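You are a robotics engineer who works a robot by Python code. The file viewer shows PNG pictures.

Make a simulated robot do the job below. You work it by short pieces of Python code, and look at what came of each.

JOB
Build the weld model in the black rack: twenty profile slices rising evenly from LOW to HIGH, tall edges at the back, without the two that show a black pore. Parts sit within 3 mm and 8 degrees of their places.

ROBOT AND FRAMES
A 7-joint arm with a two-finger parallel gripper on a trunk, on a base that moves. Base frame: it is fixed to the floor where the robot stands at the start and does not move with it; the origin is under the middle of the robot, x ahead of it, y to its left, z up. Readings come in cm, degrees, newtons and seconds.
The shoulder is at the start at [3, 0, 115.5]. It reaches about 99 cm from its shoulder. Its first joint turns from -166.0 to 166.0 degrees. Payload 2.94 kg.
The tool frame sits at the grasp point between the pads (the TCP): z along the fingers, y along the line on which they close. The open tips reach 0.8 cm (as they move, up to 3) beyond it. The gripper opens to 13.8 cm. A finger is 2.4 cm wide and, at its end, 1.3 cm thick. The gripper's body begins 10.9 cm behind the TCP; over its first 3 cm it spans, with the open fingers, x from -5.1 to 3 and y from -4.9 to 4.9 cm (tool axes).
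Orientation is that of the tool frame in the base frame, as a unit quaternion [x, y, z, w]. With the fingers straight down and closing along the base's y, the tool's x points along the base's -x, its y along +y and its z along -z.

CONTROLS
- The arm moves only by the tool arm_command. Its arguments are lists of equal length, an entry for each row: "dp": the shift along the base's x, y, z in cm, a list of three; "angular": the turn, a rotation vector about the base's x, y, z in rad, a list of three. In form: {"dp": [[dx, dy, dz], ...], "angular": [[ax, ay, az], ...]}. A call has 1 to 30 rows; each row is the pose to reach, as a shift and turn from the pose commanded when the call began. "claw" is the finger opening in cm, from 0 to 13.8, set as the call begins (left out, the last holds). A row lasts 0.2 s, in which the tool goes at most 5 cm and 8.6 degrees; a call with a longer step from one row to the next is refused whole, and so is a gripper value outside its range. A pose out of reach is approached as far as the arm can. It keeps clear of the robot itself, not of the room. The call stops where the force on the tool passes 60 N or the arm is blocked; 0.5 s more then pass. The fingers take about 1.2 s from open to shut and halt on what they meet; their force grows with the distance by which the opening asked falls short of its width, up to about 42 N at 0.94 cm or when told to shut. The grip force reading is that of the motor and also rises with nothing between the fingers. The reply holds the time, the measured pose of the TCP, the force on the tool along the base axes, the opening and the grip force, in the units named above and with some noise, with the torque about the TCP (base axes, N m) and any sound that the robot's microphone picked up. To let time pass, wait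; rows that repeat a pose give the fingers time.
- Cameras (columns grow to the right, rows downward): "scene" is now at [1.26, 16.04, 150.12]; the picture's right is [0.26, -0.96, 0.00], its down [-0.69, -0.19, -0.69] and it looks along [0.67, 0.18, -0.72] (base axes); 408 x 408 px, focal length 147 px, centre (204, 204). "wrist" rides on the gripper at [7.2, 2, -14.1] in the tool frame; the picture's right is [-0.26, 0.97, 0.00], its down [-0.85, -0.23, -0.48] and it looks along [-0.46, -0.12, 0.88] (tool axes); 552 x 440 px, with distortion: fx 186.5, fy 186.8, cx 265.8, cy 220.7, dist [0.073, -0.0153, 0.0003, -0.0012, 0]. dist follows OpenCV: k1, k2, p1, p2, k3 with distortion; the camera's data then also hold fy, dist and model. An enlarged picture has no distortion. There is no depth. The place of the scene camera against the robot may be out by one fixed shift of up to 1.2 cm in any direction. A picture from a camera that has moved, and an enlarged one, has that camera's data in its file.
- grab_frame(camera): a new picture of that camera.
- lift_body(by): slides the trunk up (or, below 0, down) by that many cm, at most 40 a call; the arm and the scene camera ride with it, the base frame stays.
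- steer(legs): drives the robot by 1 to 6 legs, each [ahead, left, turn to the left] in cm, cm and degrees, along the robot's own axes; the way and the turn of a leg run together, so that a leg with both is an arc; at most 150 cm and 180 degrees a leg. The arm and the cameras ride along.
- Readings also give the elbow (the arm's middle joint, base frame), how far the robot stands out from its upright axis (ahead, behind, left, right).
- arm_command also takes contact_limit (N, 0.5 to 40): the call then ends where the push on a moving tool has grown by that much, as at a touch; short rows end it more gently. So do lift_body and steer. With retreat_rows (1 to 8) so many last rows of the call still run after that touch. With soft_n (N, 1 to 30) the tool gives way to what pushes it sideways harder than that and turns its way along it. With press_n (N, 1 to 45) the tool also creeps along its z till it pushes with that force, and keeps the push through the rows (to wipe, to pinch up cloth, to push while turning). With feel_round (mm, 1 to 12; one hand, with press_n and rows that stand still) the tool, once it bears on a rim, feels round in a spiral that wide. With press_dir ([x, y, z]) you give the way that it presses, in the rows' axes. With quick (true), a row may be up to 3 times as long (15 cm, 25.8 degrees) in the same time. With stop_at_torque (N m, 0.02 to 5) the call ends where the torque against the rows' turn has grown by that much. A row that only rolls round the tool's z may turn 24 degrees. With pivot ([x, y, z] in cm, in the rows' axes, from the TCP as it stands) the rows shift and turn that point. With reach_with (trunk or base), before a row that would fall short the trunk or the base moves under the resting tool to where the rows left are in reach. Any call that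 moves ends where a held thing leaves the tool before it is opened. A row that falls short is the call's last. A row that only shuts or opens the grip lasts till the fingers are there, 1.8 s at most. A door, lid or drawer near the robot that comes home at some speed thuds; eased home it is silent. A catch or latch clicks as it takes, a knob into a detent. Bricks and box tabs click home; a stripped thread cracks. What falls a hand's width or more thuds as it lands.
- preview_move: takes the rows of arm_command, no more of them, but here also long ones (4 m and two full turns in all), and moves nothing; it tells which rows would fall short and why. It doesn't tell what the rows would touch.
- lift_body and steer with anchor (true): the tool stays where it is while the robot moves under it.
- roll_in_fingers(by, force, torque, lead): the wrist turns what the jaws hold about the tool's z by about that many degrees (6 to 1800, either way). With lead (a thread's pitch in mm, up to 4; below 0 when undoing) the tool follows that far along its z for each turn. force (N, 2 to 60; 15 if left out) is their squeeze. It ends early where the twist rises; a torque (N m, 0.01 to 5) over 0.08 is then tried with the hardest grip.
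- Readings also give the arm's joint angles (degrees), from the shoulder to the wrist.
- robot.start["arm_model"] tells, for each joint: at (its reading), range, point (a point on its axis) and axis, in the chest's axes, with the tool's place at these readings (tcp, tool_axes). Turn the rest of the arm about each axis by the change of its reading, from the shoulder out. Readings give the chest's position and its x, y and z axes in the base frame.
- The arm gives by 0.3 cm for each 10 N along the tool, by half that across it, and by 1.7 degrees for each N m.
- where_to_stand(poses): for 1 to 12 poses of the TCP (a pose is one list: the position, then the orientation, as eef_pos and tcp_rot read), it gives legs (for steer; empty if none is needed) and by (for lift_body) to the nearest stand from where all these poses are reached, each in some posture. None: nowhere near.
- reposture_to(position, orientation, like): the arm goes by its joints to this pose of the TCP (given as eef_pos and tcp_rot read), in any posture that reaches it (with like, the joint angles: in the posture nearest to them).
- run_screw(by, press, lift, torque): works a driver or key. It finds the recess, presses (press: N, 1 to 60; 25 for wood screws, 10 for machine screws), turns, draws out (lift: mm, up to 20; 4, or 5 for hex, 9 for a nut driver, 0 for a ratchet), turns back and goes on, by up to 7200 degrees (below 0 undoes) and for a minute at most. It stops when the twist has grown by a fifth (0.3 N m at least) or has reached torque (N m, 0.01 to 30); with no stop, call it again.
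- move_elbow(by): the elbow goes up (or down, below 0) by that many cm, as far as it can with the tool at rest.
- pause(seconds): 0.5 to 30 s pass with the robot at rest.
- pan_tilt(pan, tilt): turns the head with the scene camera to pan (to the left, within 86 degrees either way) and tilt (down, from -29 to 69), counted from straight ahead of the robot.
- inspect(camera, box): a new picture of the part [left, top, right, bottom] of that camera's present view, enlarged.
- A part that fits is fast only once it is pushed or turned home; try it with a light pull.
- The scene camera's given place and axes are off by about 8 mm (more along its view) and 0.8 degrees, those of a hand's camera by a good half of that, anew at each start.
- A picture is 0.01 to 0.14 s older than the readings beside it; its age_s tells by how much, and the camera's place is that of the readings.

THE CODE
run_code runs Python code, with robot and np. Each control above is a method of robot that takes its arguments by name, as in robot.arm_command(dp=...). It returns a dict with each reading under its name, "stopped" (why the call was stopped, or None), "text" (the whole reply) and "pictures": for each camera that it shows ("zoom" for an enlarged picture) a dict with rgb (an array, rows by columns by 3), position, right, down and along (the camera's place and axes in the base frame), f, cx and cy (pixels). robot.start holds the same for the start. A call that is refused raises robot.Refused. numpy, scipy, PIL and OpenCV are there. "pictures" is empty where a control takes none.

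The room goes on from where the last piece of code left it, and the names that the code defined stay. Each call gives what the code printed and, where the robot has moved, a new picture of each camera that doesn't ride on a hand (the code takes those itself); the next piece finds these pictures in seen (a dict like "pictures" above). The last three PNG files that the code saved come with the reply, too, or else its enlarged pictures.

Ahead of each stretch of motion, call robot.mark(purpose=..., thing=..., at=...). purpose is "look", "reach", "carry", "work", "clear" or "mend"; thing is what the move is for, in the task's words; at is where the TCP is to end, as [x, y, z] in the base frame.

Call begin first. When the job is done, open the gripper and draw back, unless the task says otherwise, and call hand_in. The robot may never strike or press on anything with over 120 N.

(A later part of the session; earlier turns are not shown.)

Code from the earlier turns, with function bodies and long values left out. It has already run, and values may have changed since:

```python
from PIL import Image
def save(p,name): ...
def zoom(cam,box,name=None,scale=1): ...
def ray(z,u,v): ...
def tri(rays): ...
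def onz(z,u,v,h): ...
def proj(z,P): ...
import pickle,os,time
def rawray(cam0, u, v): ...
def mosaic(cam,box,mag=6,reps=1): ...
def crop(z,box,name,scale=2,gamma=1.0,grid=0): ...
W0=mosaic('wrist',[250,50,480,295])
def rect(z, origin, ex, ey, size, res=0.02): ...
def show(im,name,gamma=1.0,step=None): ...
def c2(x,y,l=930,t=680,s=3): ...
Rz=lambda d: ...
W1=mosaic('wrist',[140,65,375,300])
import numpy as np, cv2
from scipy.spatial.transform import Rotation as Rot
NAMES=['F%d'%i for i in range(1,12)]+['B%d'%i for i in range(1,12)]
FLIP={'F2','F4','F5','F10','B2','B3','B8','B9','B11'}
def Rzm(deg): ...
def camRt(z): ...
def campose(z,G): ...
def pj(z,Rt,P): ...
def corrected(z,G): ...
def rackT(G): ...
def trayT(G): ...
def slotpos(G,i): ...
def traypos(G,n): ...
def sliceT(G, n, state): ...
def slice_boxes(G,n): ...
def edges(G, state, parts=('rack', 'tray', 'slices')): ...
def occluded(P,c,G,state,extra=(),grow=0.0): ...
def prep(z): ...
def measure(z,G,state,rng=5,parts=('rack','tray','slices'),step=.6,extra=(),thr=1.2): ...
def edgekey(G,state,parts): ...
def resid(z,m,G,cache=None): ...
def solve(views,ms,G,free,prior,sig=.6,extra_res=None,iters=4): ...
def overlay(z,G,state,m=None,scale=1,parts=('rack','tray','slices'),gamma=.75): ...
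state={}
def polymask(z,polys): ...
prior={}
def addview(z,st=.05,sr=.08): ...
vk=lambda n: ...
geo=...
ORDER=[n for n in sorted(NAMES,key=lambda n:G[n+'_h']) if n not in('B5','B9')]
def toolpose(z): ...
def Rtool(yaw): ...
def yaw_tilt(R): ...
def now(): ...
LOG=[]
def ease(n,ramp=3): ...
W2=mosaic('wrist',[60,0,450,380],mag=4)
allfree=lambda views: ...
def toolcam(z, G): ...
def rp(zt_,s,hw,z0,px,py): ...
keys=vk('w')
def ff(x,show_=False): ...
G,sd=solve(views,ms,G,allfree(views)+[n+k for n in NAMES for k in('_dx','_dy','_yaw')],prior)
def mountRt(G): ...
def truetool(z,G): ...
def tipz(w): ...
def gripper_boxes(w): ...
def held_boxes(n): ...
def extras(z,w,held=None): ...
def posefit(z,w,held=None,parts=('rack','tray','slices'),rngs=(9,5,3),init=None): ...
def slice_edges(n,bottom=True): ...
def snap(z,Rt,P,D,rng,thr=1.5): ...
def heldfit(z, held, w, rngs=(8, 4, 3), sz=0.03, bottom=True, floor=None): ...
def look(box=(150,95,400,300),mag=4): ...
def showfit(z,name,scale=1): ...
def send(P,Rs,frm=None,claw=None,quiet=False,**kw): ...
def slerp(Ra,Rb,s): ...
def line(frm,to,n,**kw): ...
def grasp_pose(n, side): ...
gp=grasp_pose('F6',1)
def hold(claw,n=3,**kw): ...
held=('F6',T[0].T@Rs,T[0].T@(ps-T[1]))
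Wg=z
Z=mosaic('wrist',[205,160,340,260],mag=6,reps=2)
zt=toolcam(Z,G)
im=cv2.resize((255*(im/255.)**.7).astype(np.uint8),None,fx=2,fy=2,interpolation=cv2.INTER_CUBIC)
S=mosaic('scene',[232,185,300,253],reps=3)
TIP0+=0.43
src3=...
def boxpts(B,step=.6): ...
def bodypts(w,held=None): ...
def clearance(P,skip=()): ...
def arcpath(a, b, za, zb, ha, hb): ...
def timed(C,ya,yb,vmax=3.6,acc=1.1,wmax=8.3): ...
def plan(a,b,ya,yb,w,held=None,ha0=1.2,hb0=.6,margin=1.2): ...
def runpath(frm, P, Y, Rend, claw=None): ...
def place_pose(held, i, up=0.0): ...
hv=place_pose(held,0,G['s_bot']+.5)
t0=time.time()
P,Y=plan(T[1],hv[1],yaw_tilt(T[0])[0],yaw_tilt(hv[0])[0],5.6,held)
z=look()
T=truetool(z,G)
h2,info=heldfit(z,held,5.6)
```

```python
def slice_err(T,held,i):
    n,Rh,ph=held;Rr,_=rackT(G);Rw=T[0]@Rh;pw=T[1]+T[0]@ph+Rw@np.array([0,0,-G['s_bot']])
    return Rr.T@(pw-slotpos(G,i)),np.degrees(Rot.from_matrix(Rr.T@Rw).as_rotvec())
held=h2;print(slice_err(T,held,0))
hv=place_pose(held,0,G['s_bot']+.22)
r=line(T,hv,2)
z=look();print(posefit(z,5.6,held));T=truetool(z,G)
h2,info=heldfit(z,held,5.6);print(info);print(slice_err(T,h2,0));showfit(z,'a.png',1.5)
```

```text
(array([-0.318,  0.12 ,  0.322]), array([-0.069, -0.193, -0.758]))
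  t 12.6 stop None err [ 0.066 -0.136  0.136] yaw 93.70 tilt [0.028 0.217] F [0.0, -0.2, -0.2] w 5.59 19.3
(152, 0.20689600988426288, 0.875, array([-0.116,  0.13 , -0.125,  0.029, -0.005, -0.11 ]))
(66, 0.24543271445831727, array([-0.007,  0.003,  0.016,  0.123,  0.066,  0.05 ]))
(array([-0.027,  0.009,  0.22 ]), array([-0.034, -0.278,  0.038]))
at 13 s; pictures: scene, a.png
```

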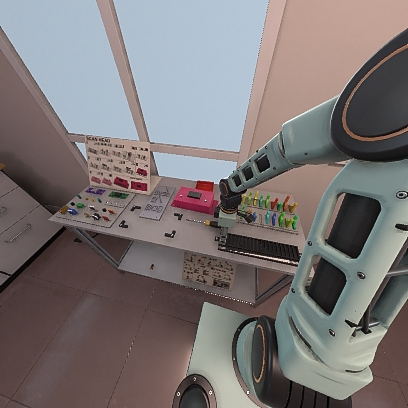

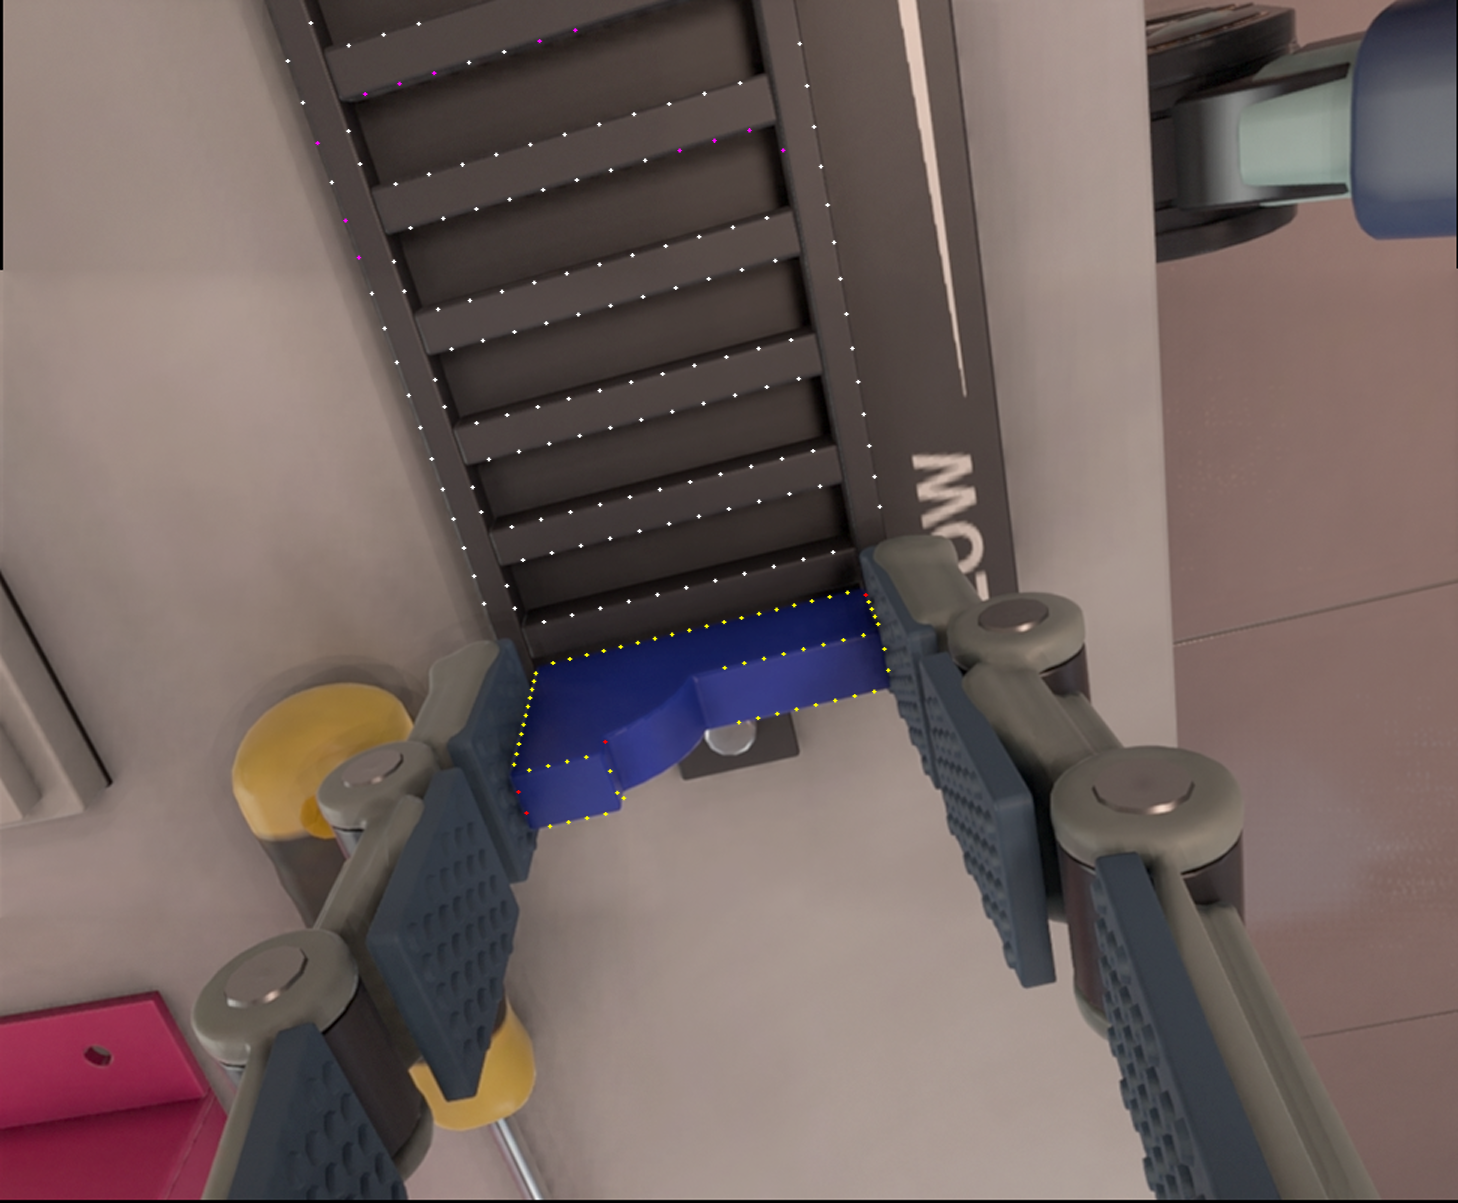

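```python
held=h2
pp=place_pose(held,0,0.0)
r=line(T,pp,4,contact_limit=4);print(r['text'][:300])
z=look();print(posefit(z,5.6,held));T=truetool(z,G)
h2,info=heldfit(z,held,5.6,floor=G['r_z']+.15);print(info);print(slice_err(T,h2,0));showfit(z,'a.png',1.5)
```

```text
t 13.9 stop stopped in row 4: the force on the tool changed by as much as was asked; the commanded pose now lies on the row's line, as far along as the tool got err [ 0.01  -0.081  0.77 ] yaw 93.77 tilt [-0.161  0.088] F [0.7, -0.1, 0.0] w 5.59 19.5
clock: 13.9
eef_pos: [42.31, 36.61, 93.69]
tcp_rot: [0.73, -0.684, 0.0, 0.002]
ft_force: [0.7, -0.1, 0.0]
torque: [0.0, 0.01, 0.02]
gripper_width: 5.59
finger_force: 19.5
joint angles: [1.2, 23.0, 28.0, 125.2, -18.4, 35.7, -53.7]
elbow: [23.93, 22.74, 147.64]
joints allow a turn about the tool's z o
(147, 0.2135903169879092, 0.8707482993197279, array([-0.013,  0.039, -0.094,  0.263, -0.012, -0.228]))
(48, 0.21528333119735998, array([-0.022,  0.001,  0.012, -0.158, -0.51 , -0.185]))
(array([ 0.051,  0.045, -0.022]), array([ 0.512, -0.252,  0.169]))
at 14 s; pictures: scene, a.png
```

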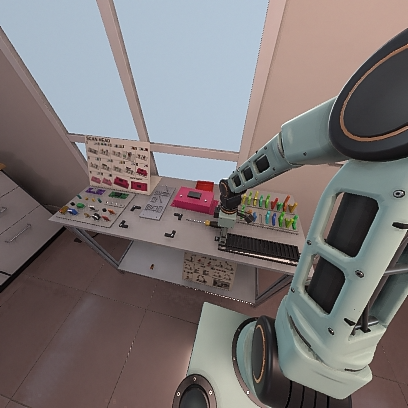

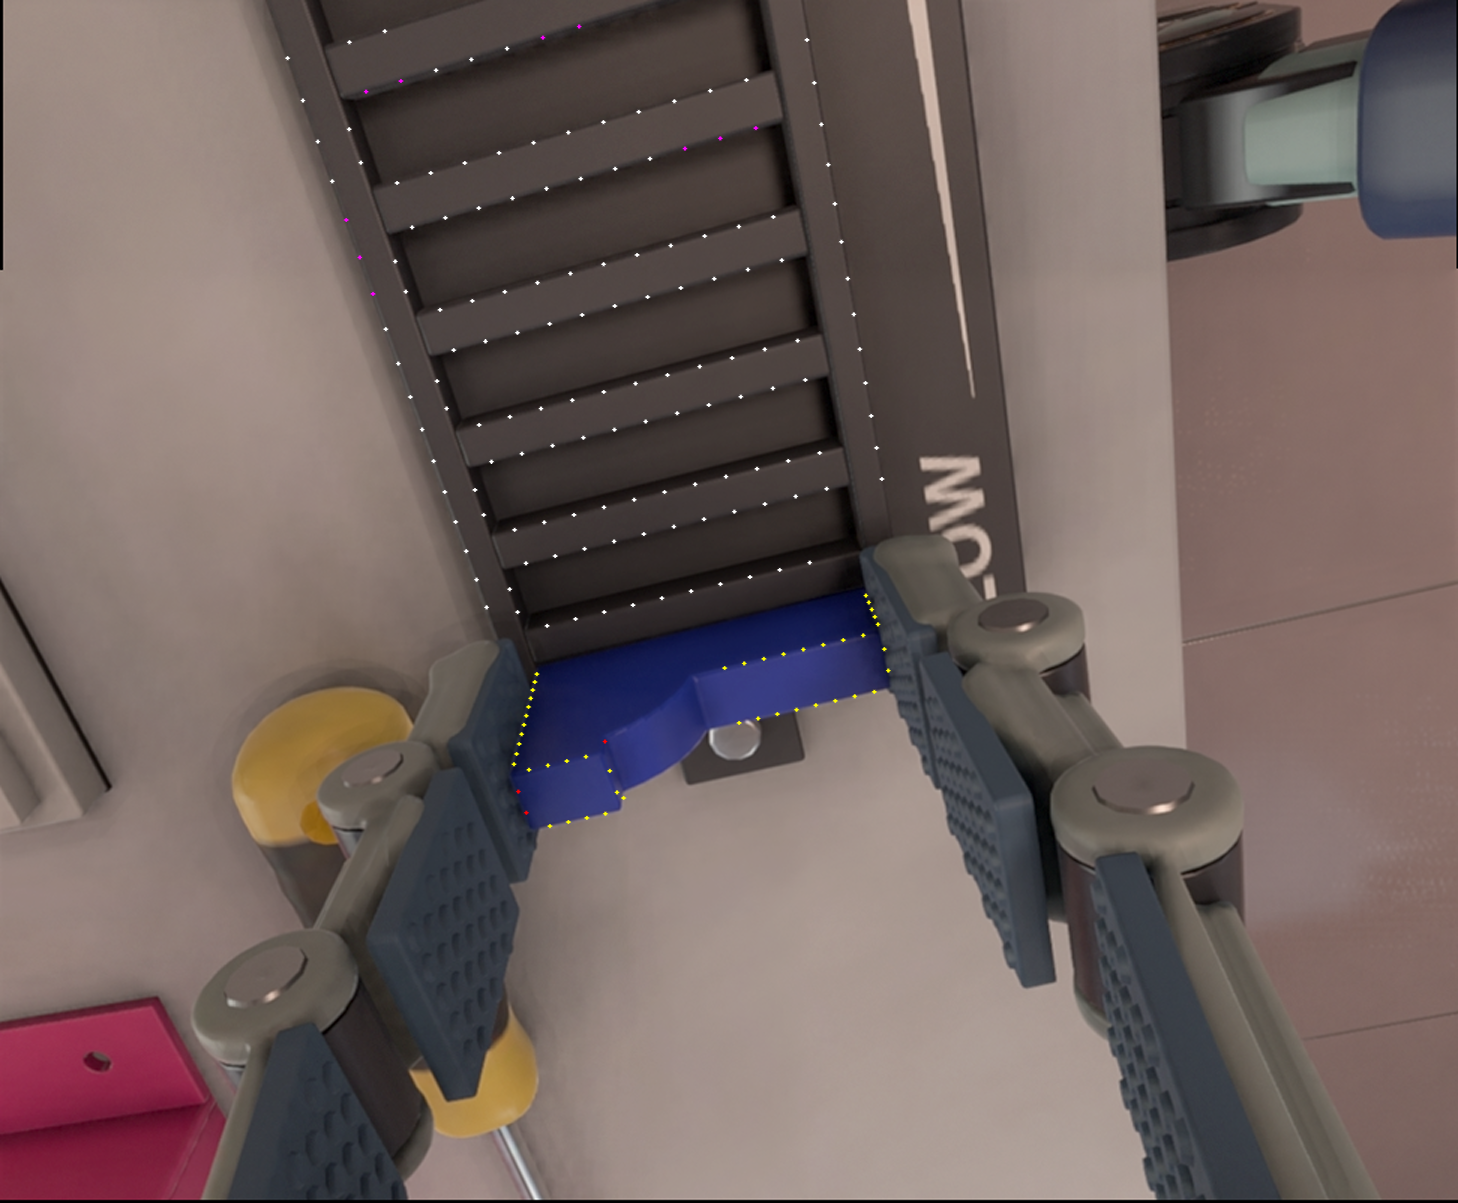

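```python
print(slice_err(T,held,0))
h2,info=heldfit(z,held,5.6);print(info,slice_err(T,h2,0))
Z=mosaic('wrist',[220,165,312,239],mag=6,reps=6);Z['name']=z['name']
Zc=corrected(Z,G);Rr,_=rackT(G)
im=rect(Zc,slotpos(G,0)+Rr@np.array([3.6,-2.2,0]),-Rr[:,0],Rr[:,1],(7.2,3.6),.005)
im=np.clip(255*(im/110.)**.6,0,255).astype(np.uint8)
for s in(1,-1):
    cv2.line(im,(int((3.6+s*G['r_L']/2)/.005),0),(int((3.6+s*G['r_L']/2)/.005),60),(255,255,0),1)
    cv2.line(im,(0,int((2.2+s*G['r_w']/2)/.005)),(100,int((2.2+s*G['r_w']/2)/.005)),(255,255,0),1)
Image.fromarray(im).save('a.png')
```

```text
(array([ 0.054,  0.017, -0.01 ]), array([ 0.003, -0.416, -0.014]))
(66, 0.10887239966877993, array([-0.008,  0.011,  0.008, -0.361, -0.152, -0.138])) (array([ 0.039,  0.026, -0.018]), array([ 0.152, -0.053,  0.124]))
at 14 s; pictures: a.png
```

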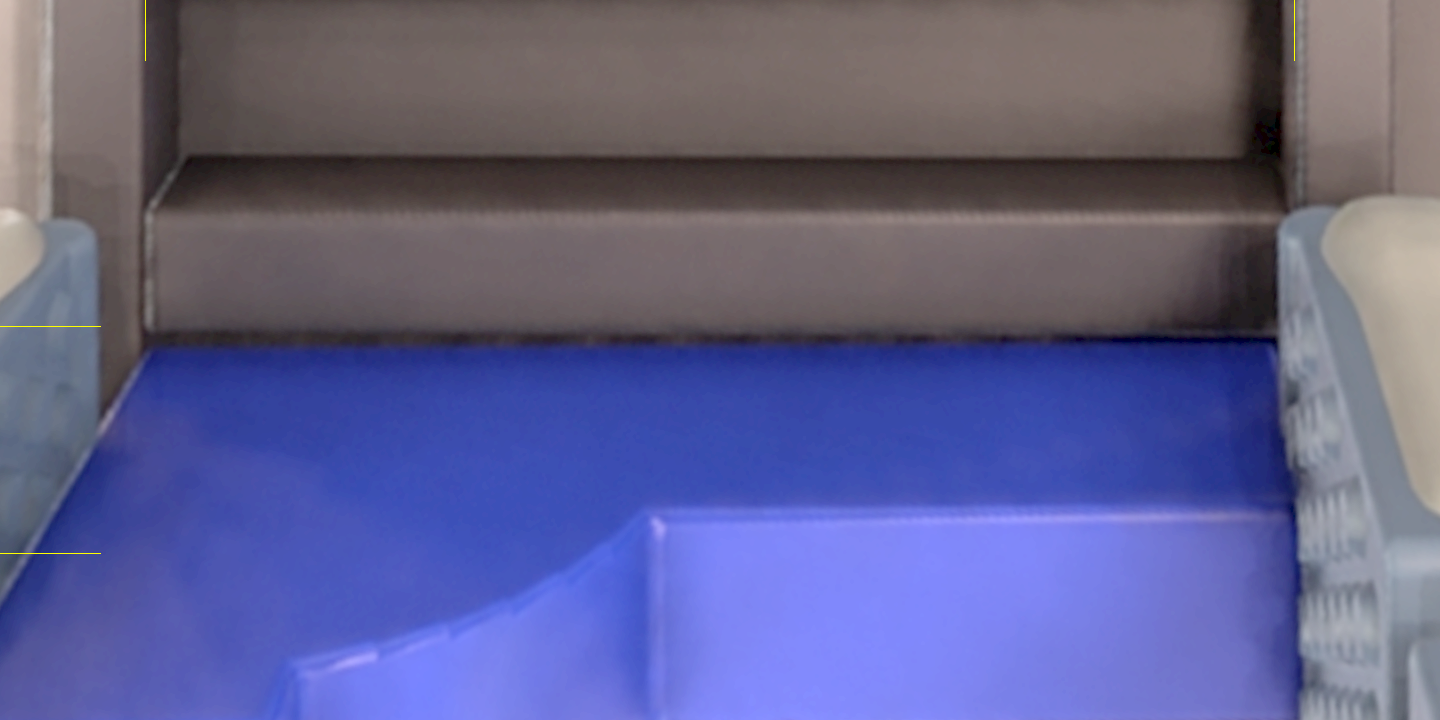

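```python
held=h2
pp=place_pose(held,0,0.0);pa=pp[1]+Rr@np.array([-.03,0,0]);dz=T[1][2]-pa[2]
P=[pa+[0,0,dz*k] for k in(1,.75,.4,.15,0)]
r=send(P,[T[0]]*5,frm=T,contact_limit=4)
z=look();print(posefit(z,5.6,held));T=truetool(z,G)
print(slice_err(T,held,0));showfit(z,'a.png',1.5)
```

```text
t 15.6 stop stopped in row 5: the force on the tool changed by as much as was asked; the commanded pose now lies on the row's line, as far along as the tool got err [ 0.058 -0.235  0.137] yaw 93.77 tilt [-0.188  0.119] F [-0.1, 0.8, -0.4] w 5.59 19.3
(146, 0.22667497396269884, 0.9041095890410958, array([-0.043,  0.162, -0.173,  0.279, -0.023, -0.194]))
(array([ 0.016, -0.002, -0.719]), array([ 0.142, -0.033,  0.16 ]))
at 16 s; pictures: scene, a.png
```

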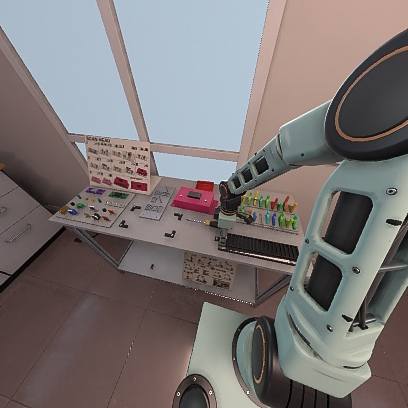

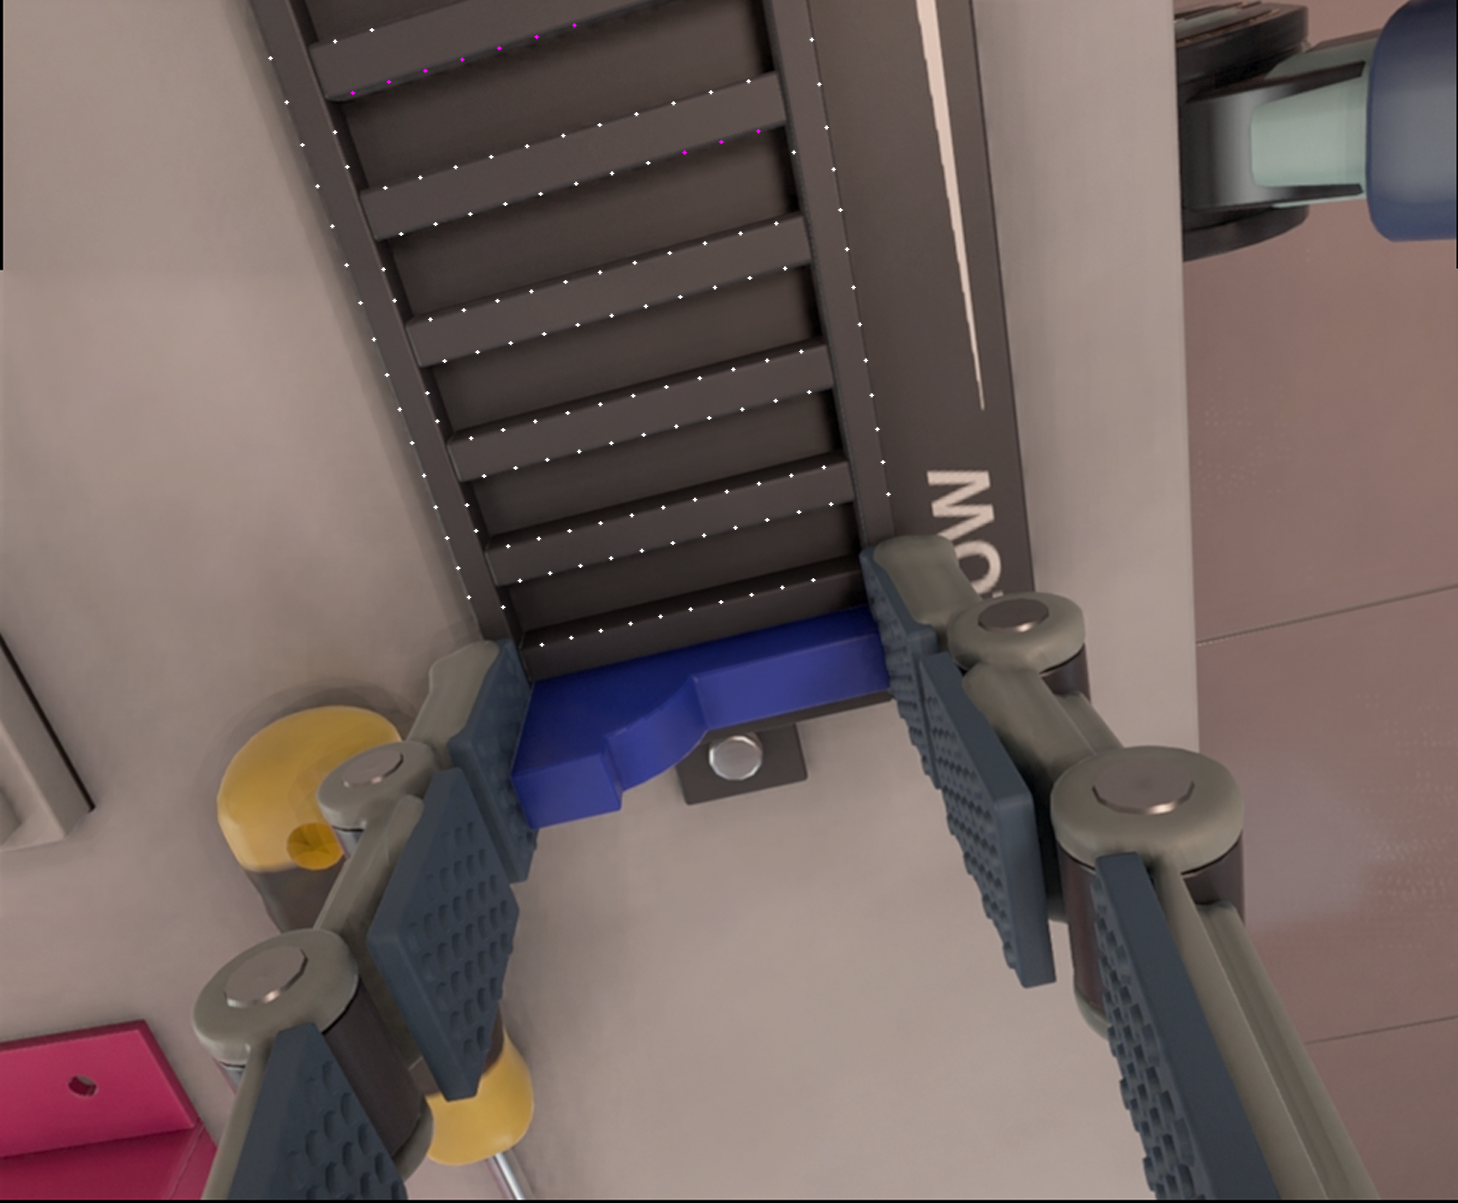

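```python
WO=6.7;WC=5.05
DATA=[]
def record_seated(T,held,i):
    n=held[0];e,a=slice_err(T,held,i);state[n]=i
    G[n+'_rdx']=float(np.clip(e[0],-.06,.06));G[n+'_rdy']=float(np.clip(e[1],-.06,.06));G[n+'_ryaw']=float(np.clip(a[2],-.5,.5))
def release(i):
    global held,T
    record_seated(T,held,i)
    robot.mark(purpose="clear",thing="slice %d, seated in the black rack"%(i+1),at=[float(x) for x in T[1]])
    hold(WO,1);held=None
def look_fit(w,held=None,box=(150,95,400,300)):
    global z,T
    z=look(box);info=posefit(z,w,held,rngs=(14,8,4,3));T=truetool(z,G);VIEWS.append(z)
    print('  fit',z['name'],info[0],'med %.2f in %.2f'%info[1:3],info[3])
    if info[2]<.75 or info[0]<60: raise RuntimeError('poor fit')
VIEWS=[z]
def reach(i,side,bias=(0,0,0)):
    global gp
    n=ORDER[i];gp=grasp_pose(n,side)
    if n in FLIP: pass
    a=T[1];b=gp[1]+[0,0,1.0]+np.array(bias)
    P,Y=plan(a,b,yaw_tilt(T[0])[0],yaw_tilt(gp[0])[0],WO,None,ha0=1.2,hb0=1.2)
    robot.mark(purpose="reach",thing="profile slice %d"%(i+1),at=[float(x) for x in gp[1]])
    runpath(T,P,Y,gp[0])
    look_fit(WO)
    e=T[1]-b;print('  arrival',e,'yaw %.2f'%(yaw_tilt(T[0])[0]-yaw_tilt(gp[0])[0]),yaw_tilt(T[0])[1]);DATA.append(('reach',i,side,b,e,Rot.from_matrix(T[0]@gp[0].T).as_rotvec(degrees=True)))
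release(0)
look_fit(WO);showfit(z,'a.png')
reach(1,1);showfit(z,'b.png')
```

```text
t 16.2 stop None F [-0.7, -0.2, -0.9] tq [0.02, 0.01, 0.01] w 6.72 0.4
  fit W10 192 med 0.29 in 0.88 [-0.085  0.234 -0.167  0.056 -0.152 -0.19 ]
  plan ha 1.2 hb 2.7 e 11 4 len 37.7 apex 101.0 rows 15 clear 1.43
  t 19.6 stop None err [ 0.15  -0.253  0.085] F [-0.3, -0.3, -0.6] w 6.72 0.0 j [24.2, 38.8, 20.6, 94.6, -16.7, 49.9, -88.2]
  fit W11 243 med 0.44 in 0.82 [ 0.074 -0.046 -0.149  0.132  0.154  0.008]
  arrival [ 0.186 -0.266 -0.05 ] yaw 0.19 [0.176 0.445]
at 20 s; pictures: scene, a.png, b.png
```

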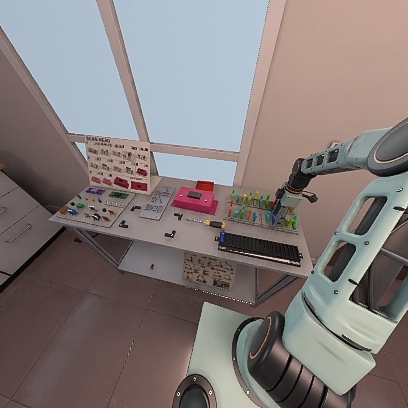

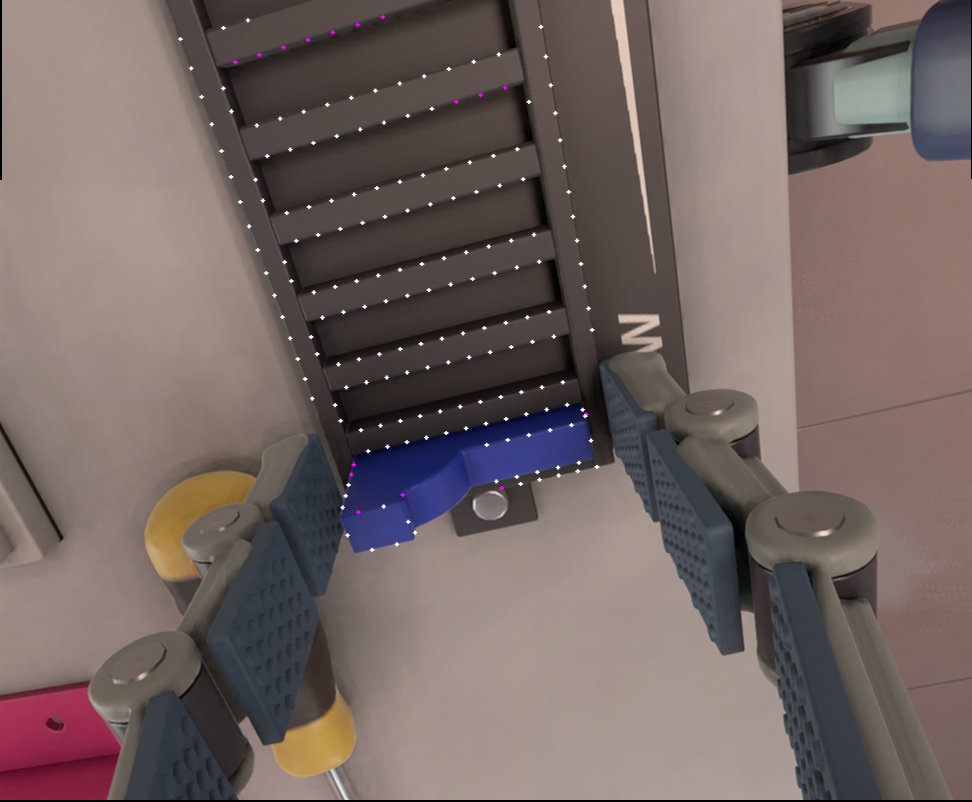

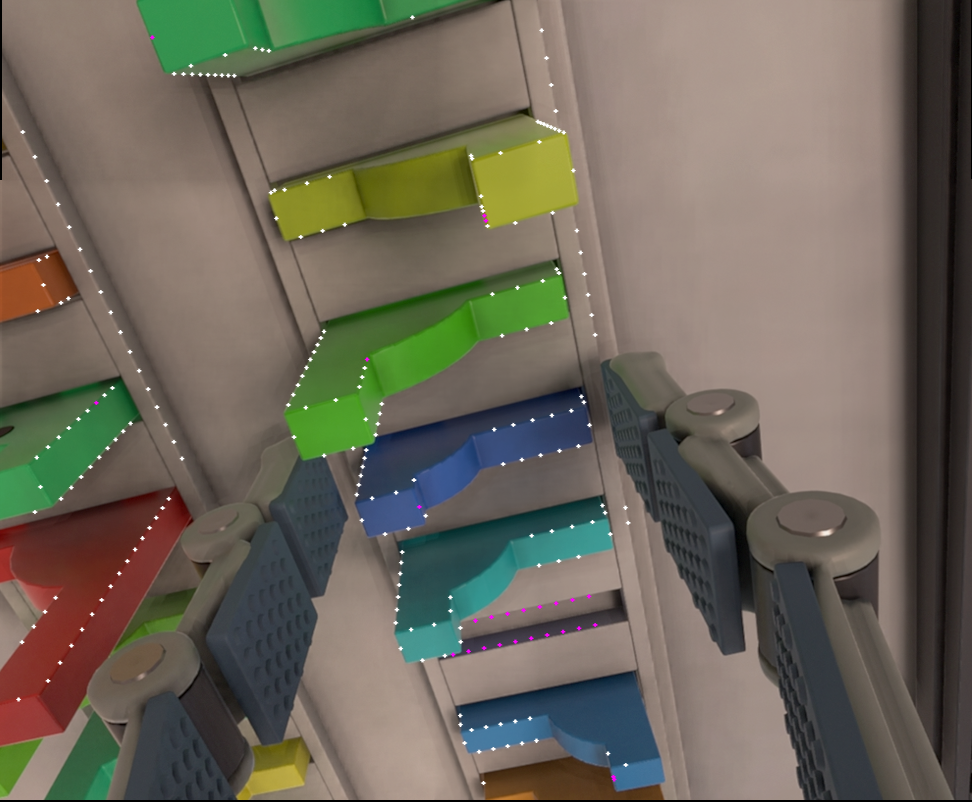

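```python
Z=mosaic('wrist',[235,205,327,279],mag=6,reps=2);Z['name']=z['name']
Zc=corrected(Z,G);Rt_,_=trayT(G)
im=rect(Zc,traypos(G,'F6')+Rt_@np.array([3.8,-2.2,0]),-Rt_[:,0],Rt_[:,1],(7.6,4.4),.006)
for s in(1,-1):
    cv2.line(im,(int((3.8+s*G['t_L']/2)/.006),0),(int((3.8+s*G['t_L']/2)/.006),700),(255,255,0),1)
    cv2.line(im,(0,int((2.2+s*G['t_w']/2)/.006)),(1300,int((2.2+s*G['t_w']/2)/.006)),(255,255,0),1)
Image.fromarray(im).save('a.png');crop(Z,[0,0,600,500],'b.png',2)
```

```text
at 20 s; pictures: a.png, b.png
```

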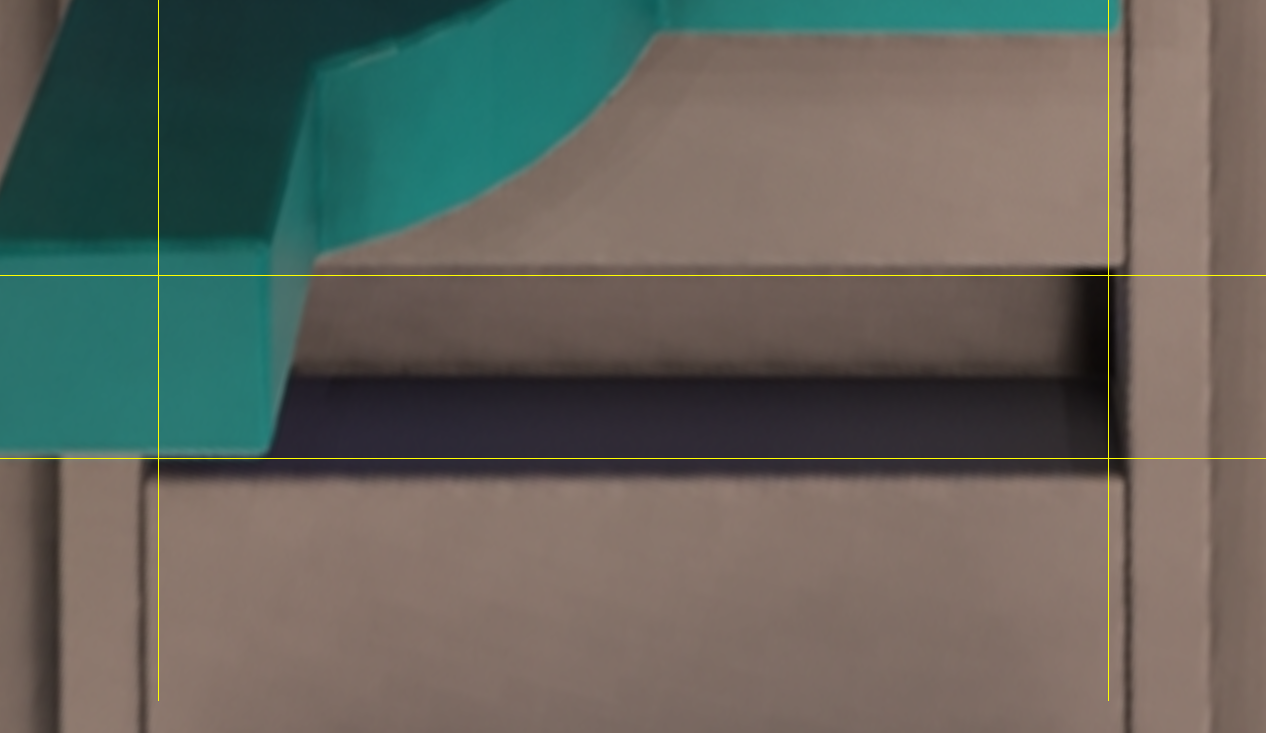

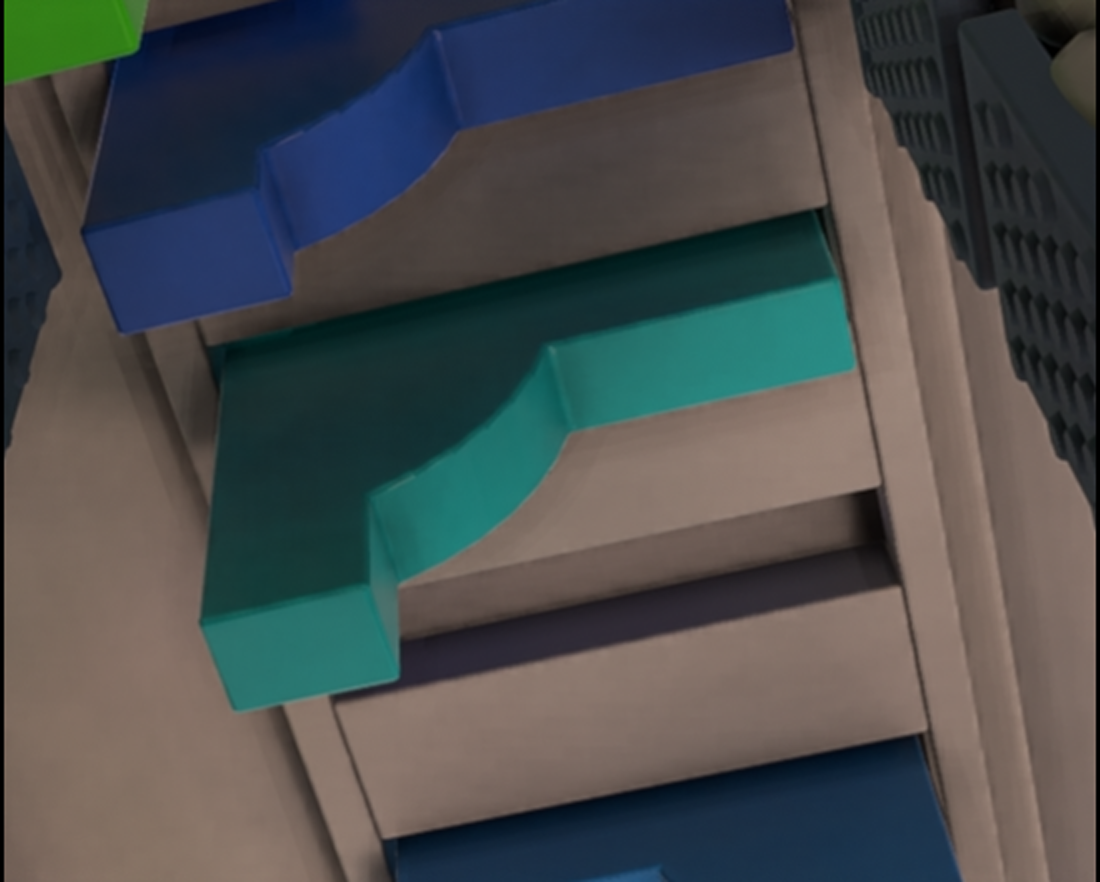

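```python
G.update(t_w=1.26,t_L=5.9,t_wall=.49)
def bundle(extra_views,more=()):
    global G,sd
    vs=[W0,W1,W2]+extra_views;ms_=[]
    for v in vs:
        st=v.get('state',{}) if v is not W2 else {}
        ms_.append(measure(v,G,st,3,extra=extras(v,v['w'],v['held']) if 'w' in v else ()))
        for k in('tx','ty','tz'):prior[v['name']+'_'+k]=(0,.1)
        for k in('rx','ry','rz'):prior[v['name']+'_'+k]=(0,.12)
    for k in keys: prior[k]=(G[k],.002)
    fr=[k for k in allfree(vs) if k not in keys]+['t_w','t_L']+list(more)
    G,sd=solve(vs,ms_,G,fr,prior,iters=3)
    print([(v['name'],len(m['idx']),round(float(np.median(np.abs(resid(v,m,G)))),2)) for v,m in zip(vs,ms_)])
    print({k:round(float(G[k]),3) for k in geo+['r_p','t_w','t_L']})
for n in NAMES:
    for k in('_dx','_dy','_yaw'):G[n+k]=0.
bundle([VIEWS[1],VIEWS[2]]);bundle([VIEWS[1],VIEWS[2]])
print(posefit(z,WO));T=truetool(z,G);gp=grasp_pose('F8',1);print(T[1]-gp[1])
def grip(i,side):
    global held,gp
    n=ORDER[i];gp=grasp_pose(n,side)
    line(T,gp,3,contact_limit=6)
    look_fit(WO);e=T[1]-gp[1];print('  at grasp',e,'yaw %.2f'%(yaw_tilt(T[0])[0]-yaw_tilt(gp[0])[0]))
    if abs(e[0])>.14 or abs(e[1])>.18 or abs(e[2])>.15: raise RuntimeError('off the grasp pose')
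    closeon(i)
def closeon(i):
    global held
    n=ORDER[i]
    r=hold(WC,1)
    if not 5.4<r['gripper_width']<5.75 or r['finger_force']<10: raise RuntimeError('bad grip')
    Rs,ps=sliceT(G,n,state);state[n]='hand'
    h0=(n,T[0].T@Rs,T[0].T@(ps-T[1]))
    look_fit(5.6,h0);h0=(n,T[0].T@Rs,T[0].T@(ps-T[1]))
    held,info=heldfit(z,h0,5.6,bottom=False,floor=G['t_z']+.15,sz=.02);print('  held',held[2],info)
grip(1,1);showfit(z,'a.png')
```

```text
[('W0', 1073, 0.28), ('W1', 1271, 0.21), ('W2', 912, 0.33), ('W10', 154, 0.31), ('W11', 207, 0.36)]
{'r_x': 43.034, 'r_y': 20.78, 'r_z': 90.552, 'r_yaw': 2.931, 'r_w': 1.127, 'r_L': 5.72, 'r_wall': 0.468, 'r_end': 0.68, 't_x': 64.353, 't_y': 19.986, 't_z': 90.516, 't_yaw': 1.104, 't_row': 11.037, 't_wall': 56.509, 's_L': 5.577, 's_T': 0.972, 's_pw': 1.359, 's_toe': 1.016, 't_p': 3.21, 'r_p': 1.705, 't_w': 1.266, 't_L': -106.163}
[('W0', 1071, 0.29), ('W1', 1269, 0.21), ('W2', 913, 0.33), ('W10', 153, 0.29), ('W11', 207, 0.34)]
{'r_x': 43.033, 'r_y': 20.78, 'r_z': 90.548, 'r_yaw': 2.936, 'r_w': 1.127, 'r_L': 5.721, 'r_wall': 0.468, 'r_end': 0.68, 't_x': 64.355, 't_y': 19.988, 't_z': 90.515, 't_yaw': 1.109, 't_row': 11.037, 't_wall': -32.803, 's_L': 5.578, 's_T': 0.972, 's_pw': 1.362, 's_toe': 1.015, 't_p': 3.21, 'r_p': 1.705, 't_w': 1.27, 't_L': 72.465}
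(235, 0.336540577209583, 0.8978723404255319, array([ 0.013, -0.015, -0.027,  0.099,  0.138,  0.028]))
[ 0.183 -0.229  0.842]
  t 20.6 stop None err [-0.101  0.081  0.079] yaw 91.28 tilt [-0.037  0.292] F [0.4, 0.7, -0.2] w 6.72 0.3
  fit W12 214 med 0.38 in 0.89 [ 0.065 -0.09  -0.086  0.169  0.024  0.036]
  at grasp [-0.047  0.034  0.015] yaw 0.21
  t 21.4 stop None F [0.1, -0.3, 1.2] tq [-0.03, -0.03, 0.03] w 5.57 20.9
  fit W13 210 med 0.31 in 0.90 [ 0.04   0.045 -0.071 -0.025  0.018  0.082]
  held [-0.272  0.016  2.719] (46, 0.4945380326764969, array([-0.008,  0.103,  0.007,  0.692,  0.403,  0.392]))
at 21 s; pictures: scene, a.png
```

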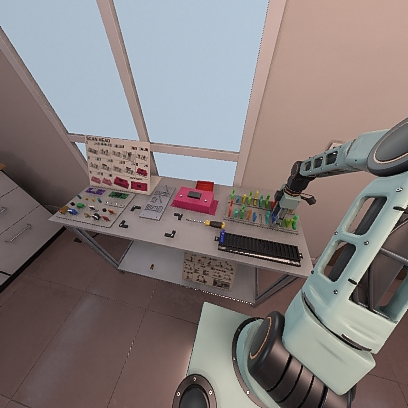

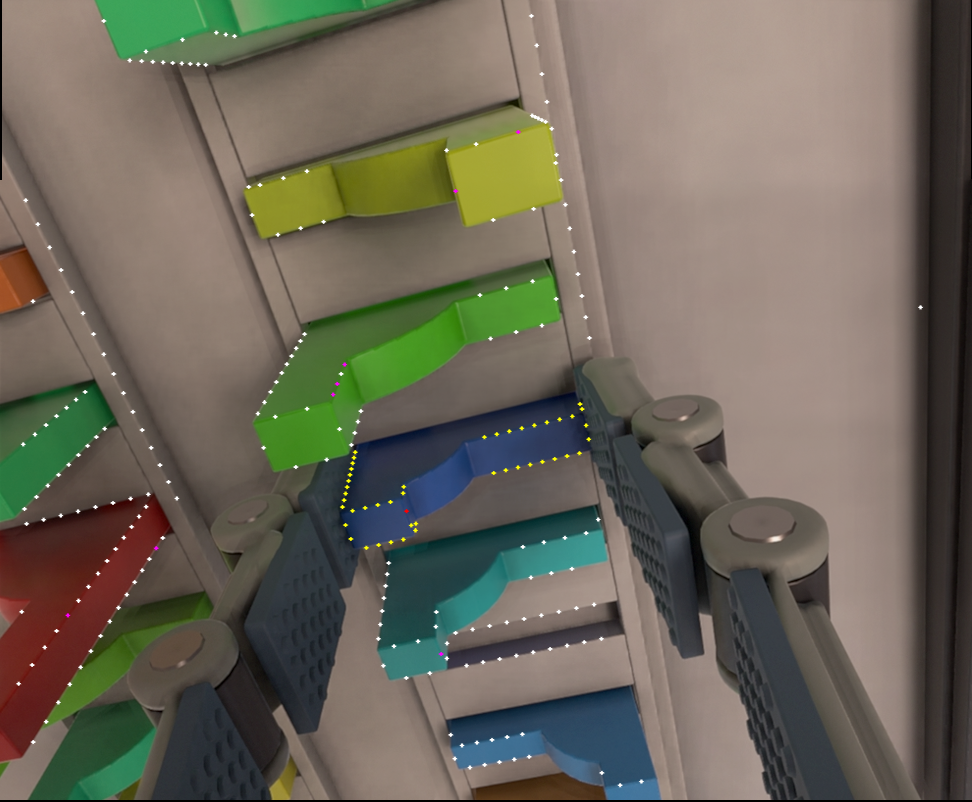

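```python
G.update(t_L=5.87,t_wall=.495);TIP0-=.07
def carry(i,bias=(0,0,0),hov=.5):
    global held
    n=held[0]
    # square to the pads; the small fitted leans are settled at the slot
    hv=place_pose(held,i,G['s_bot']+hov);b=hv[1]+np.array(bias)
    ya=yaw_tilt(T[0])[0];yb=yaw_tilt(hv[0])[0]
    P,Y=plan(T[1],b,ya,yb,5.6,held,ha0=1.2,hb0=1.3)
    robot.mark(purpose="carry",thing="profile slice %d to slot %d of the black rack"%(i+1,i+1),at=[float(x) for x in place_pose(held,i)[1]])
    r=runpath(T,P,Y,hv[0])
    if not 5.4<r['gripper_width']<5.75: raise RuntimeError('slice lost')
    look_fit(5.6,held)
    e=T[1]-b;DATA.append(('carry',i,np.sign(yb),b,e,Rot.from_matrix(T[0]@hv[0].T).as_rotvec(degrees=True)))
    held,info=heldfit(z,held,5.6);print('  arrival',e,'held',held[2],info);print('  slice',*slice_err(T,held,i))
carry(1);showfit(z,'a.png',1.5)
```

```text
plan ha 4.2 hb 1.3 e 5 5 len 35.9 apex 100.5 rows 15 clear 1.24
  t 24.8 stop None err [-0.151  0.004 -0.006] F [0.7, -0.2, 0.8] w 5.57 21.4 j [4.4, 21.0, 28.2, 126.0, -15.3, 36.8, -59.0]
  fit W14 177 med 0.21 in 0.89 [ 0.053  0.064  0.107 -0.064  0.135 -0.053]
  arrival [-0.124  0.052  0.09 ] held [-0.264  0.025  2.719] (69, 0.34684160670786685, array([ 0.008,  0.009,  0.001, -0.298, -0.107, -0.089]))
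  slice [-0.159  0.035  0.589] [-0.169  0.72   0.025]
at 25 s; pictures: scene, a.png
```

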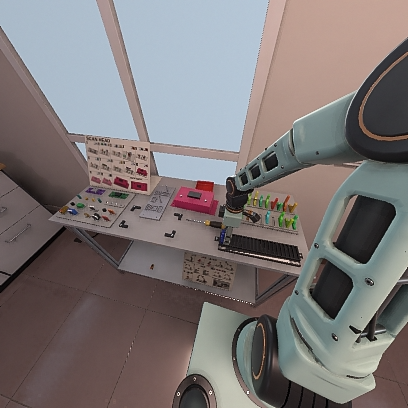

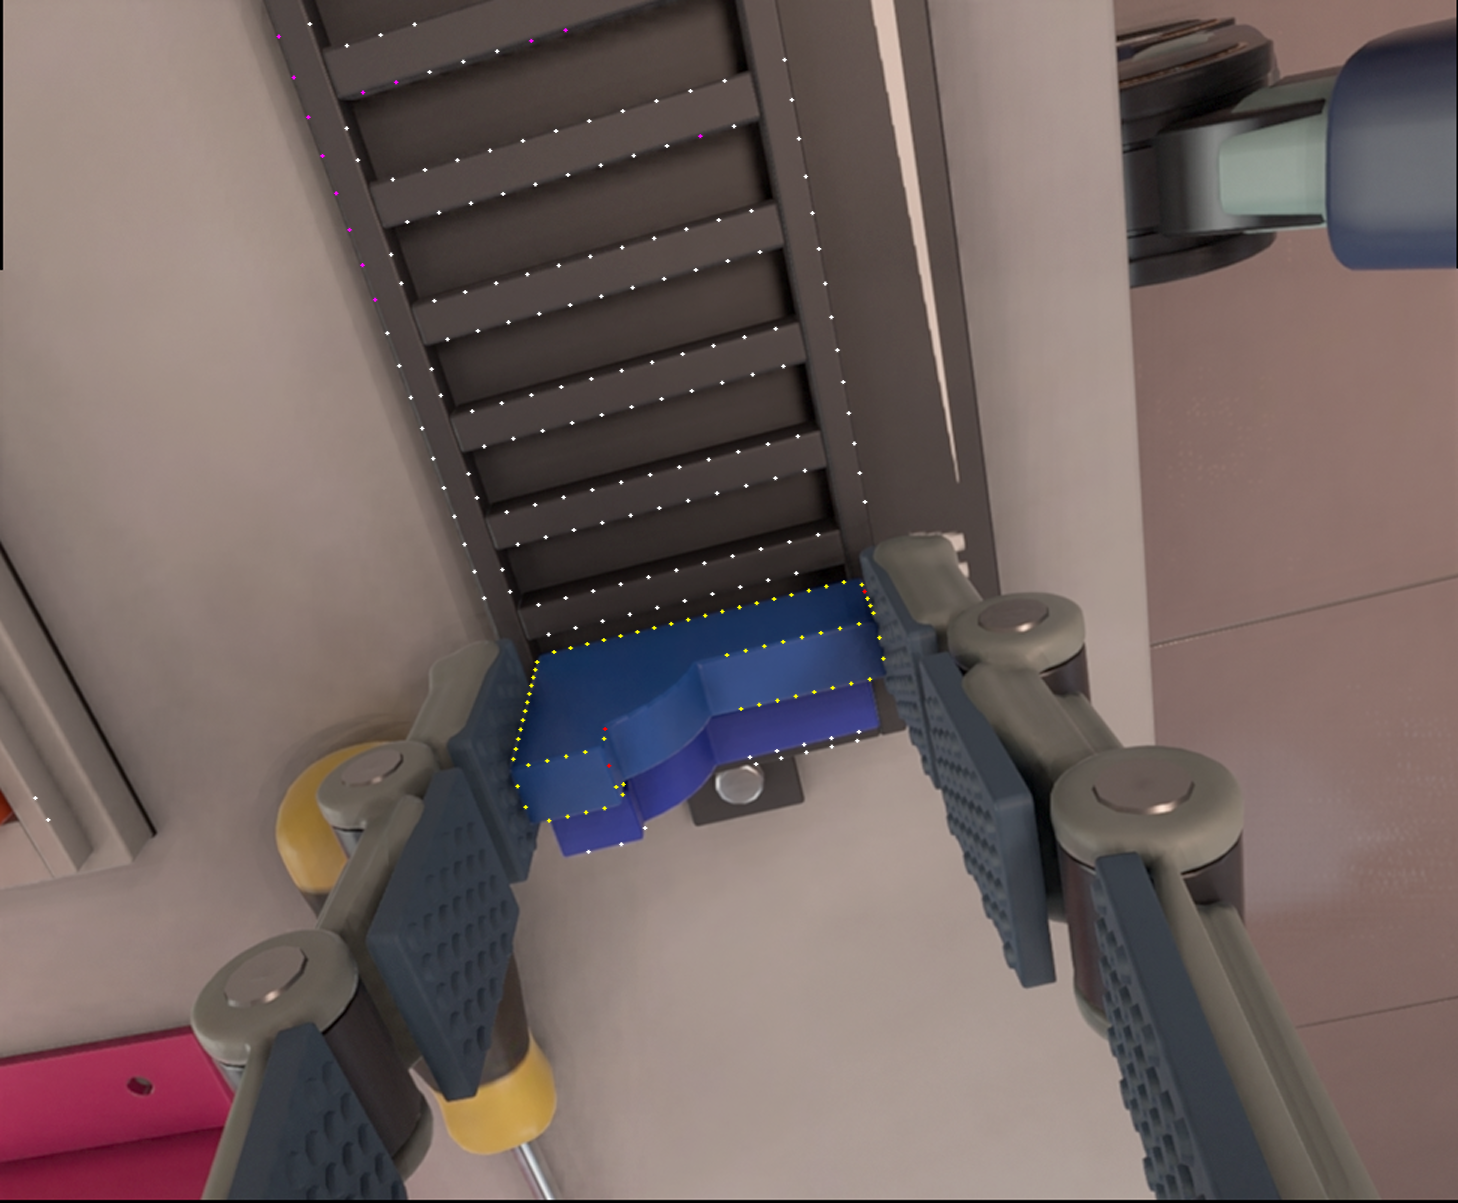

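```python
INS=[]
def insert(i,xb=-.015,yb=0.,tiltfix=.9):
    global held
    Rr,_=rackT(G);e,a=slice_err(T,held,i)
    corr=np.array([-a[0] if abs(a[0])>tiltfix else 0,-a[1] if abs(a[1])>tiltfix else 0,-a[2] if abs(a[2])>.15 else 0])
    R=Rr@Rot.from_rotvec(np.radians(corr)).as_matrix()@Rr.T@T[0]
    bot=held[2]+held[1]@np.array([0,0,-G['s_bot']])
    at=lambda h:slotpos(G,i)+Rr@np.array([xb,yb,h])-R@bot
    hs_=[max(e[2]-.15,min(e[2],.2)),min(e[2]-.1,.12),-.2,-.5,-.74] if e[2]>.15 else [e[2],e[2]-.15,-.45,-.74]
    r=send([at(h) for h in hs_],[R]*len(hs_),frm=T,contact_limit=4,quiet=True)
    look_fit(5.6,held);e2,a2=slice_err(T,held,i)
    print('  t',r['clock'],'stop',bool(r['stopped']),'F',r['ft_force'],'slice',e2,a2);INS.append((i,e,a,xb,yb,e2,a2))
    return e2[2]<-.6
ok=insert(1);print(ok);showfit(z,'a.png',1.5)
```

```text
fit W15 167 med 0.23 in 0.87 [ 0.131 -0.063  0.044 -0.048  0.192 -0.096]
  t 26.1 stop True F [-3.4, -1.0, 1.4] slice [0.09  0.006 0.082] [-0.197  0.772  0.04 ]
False
at 26 s; pictures: scene, a.png
```

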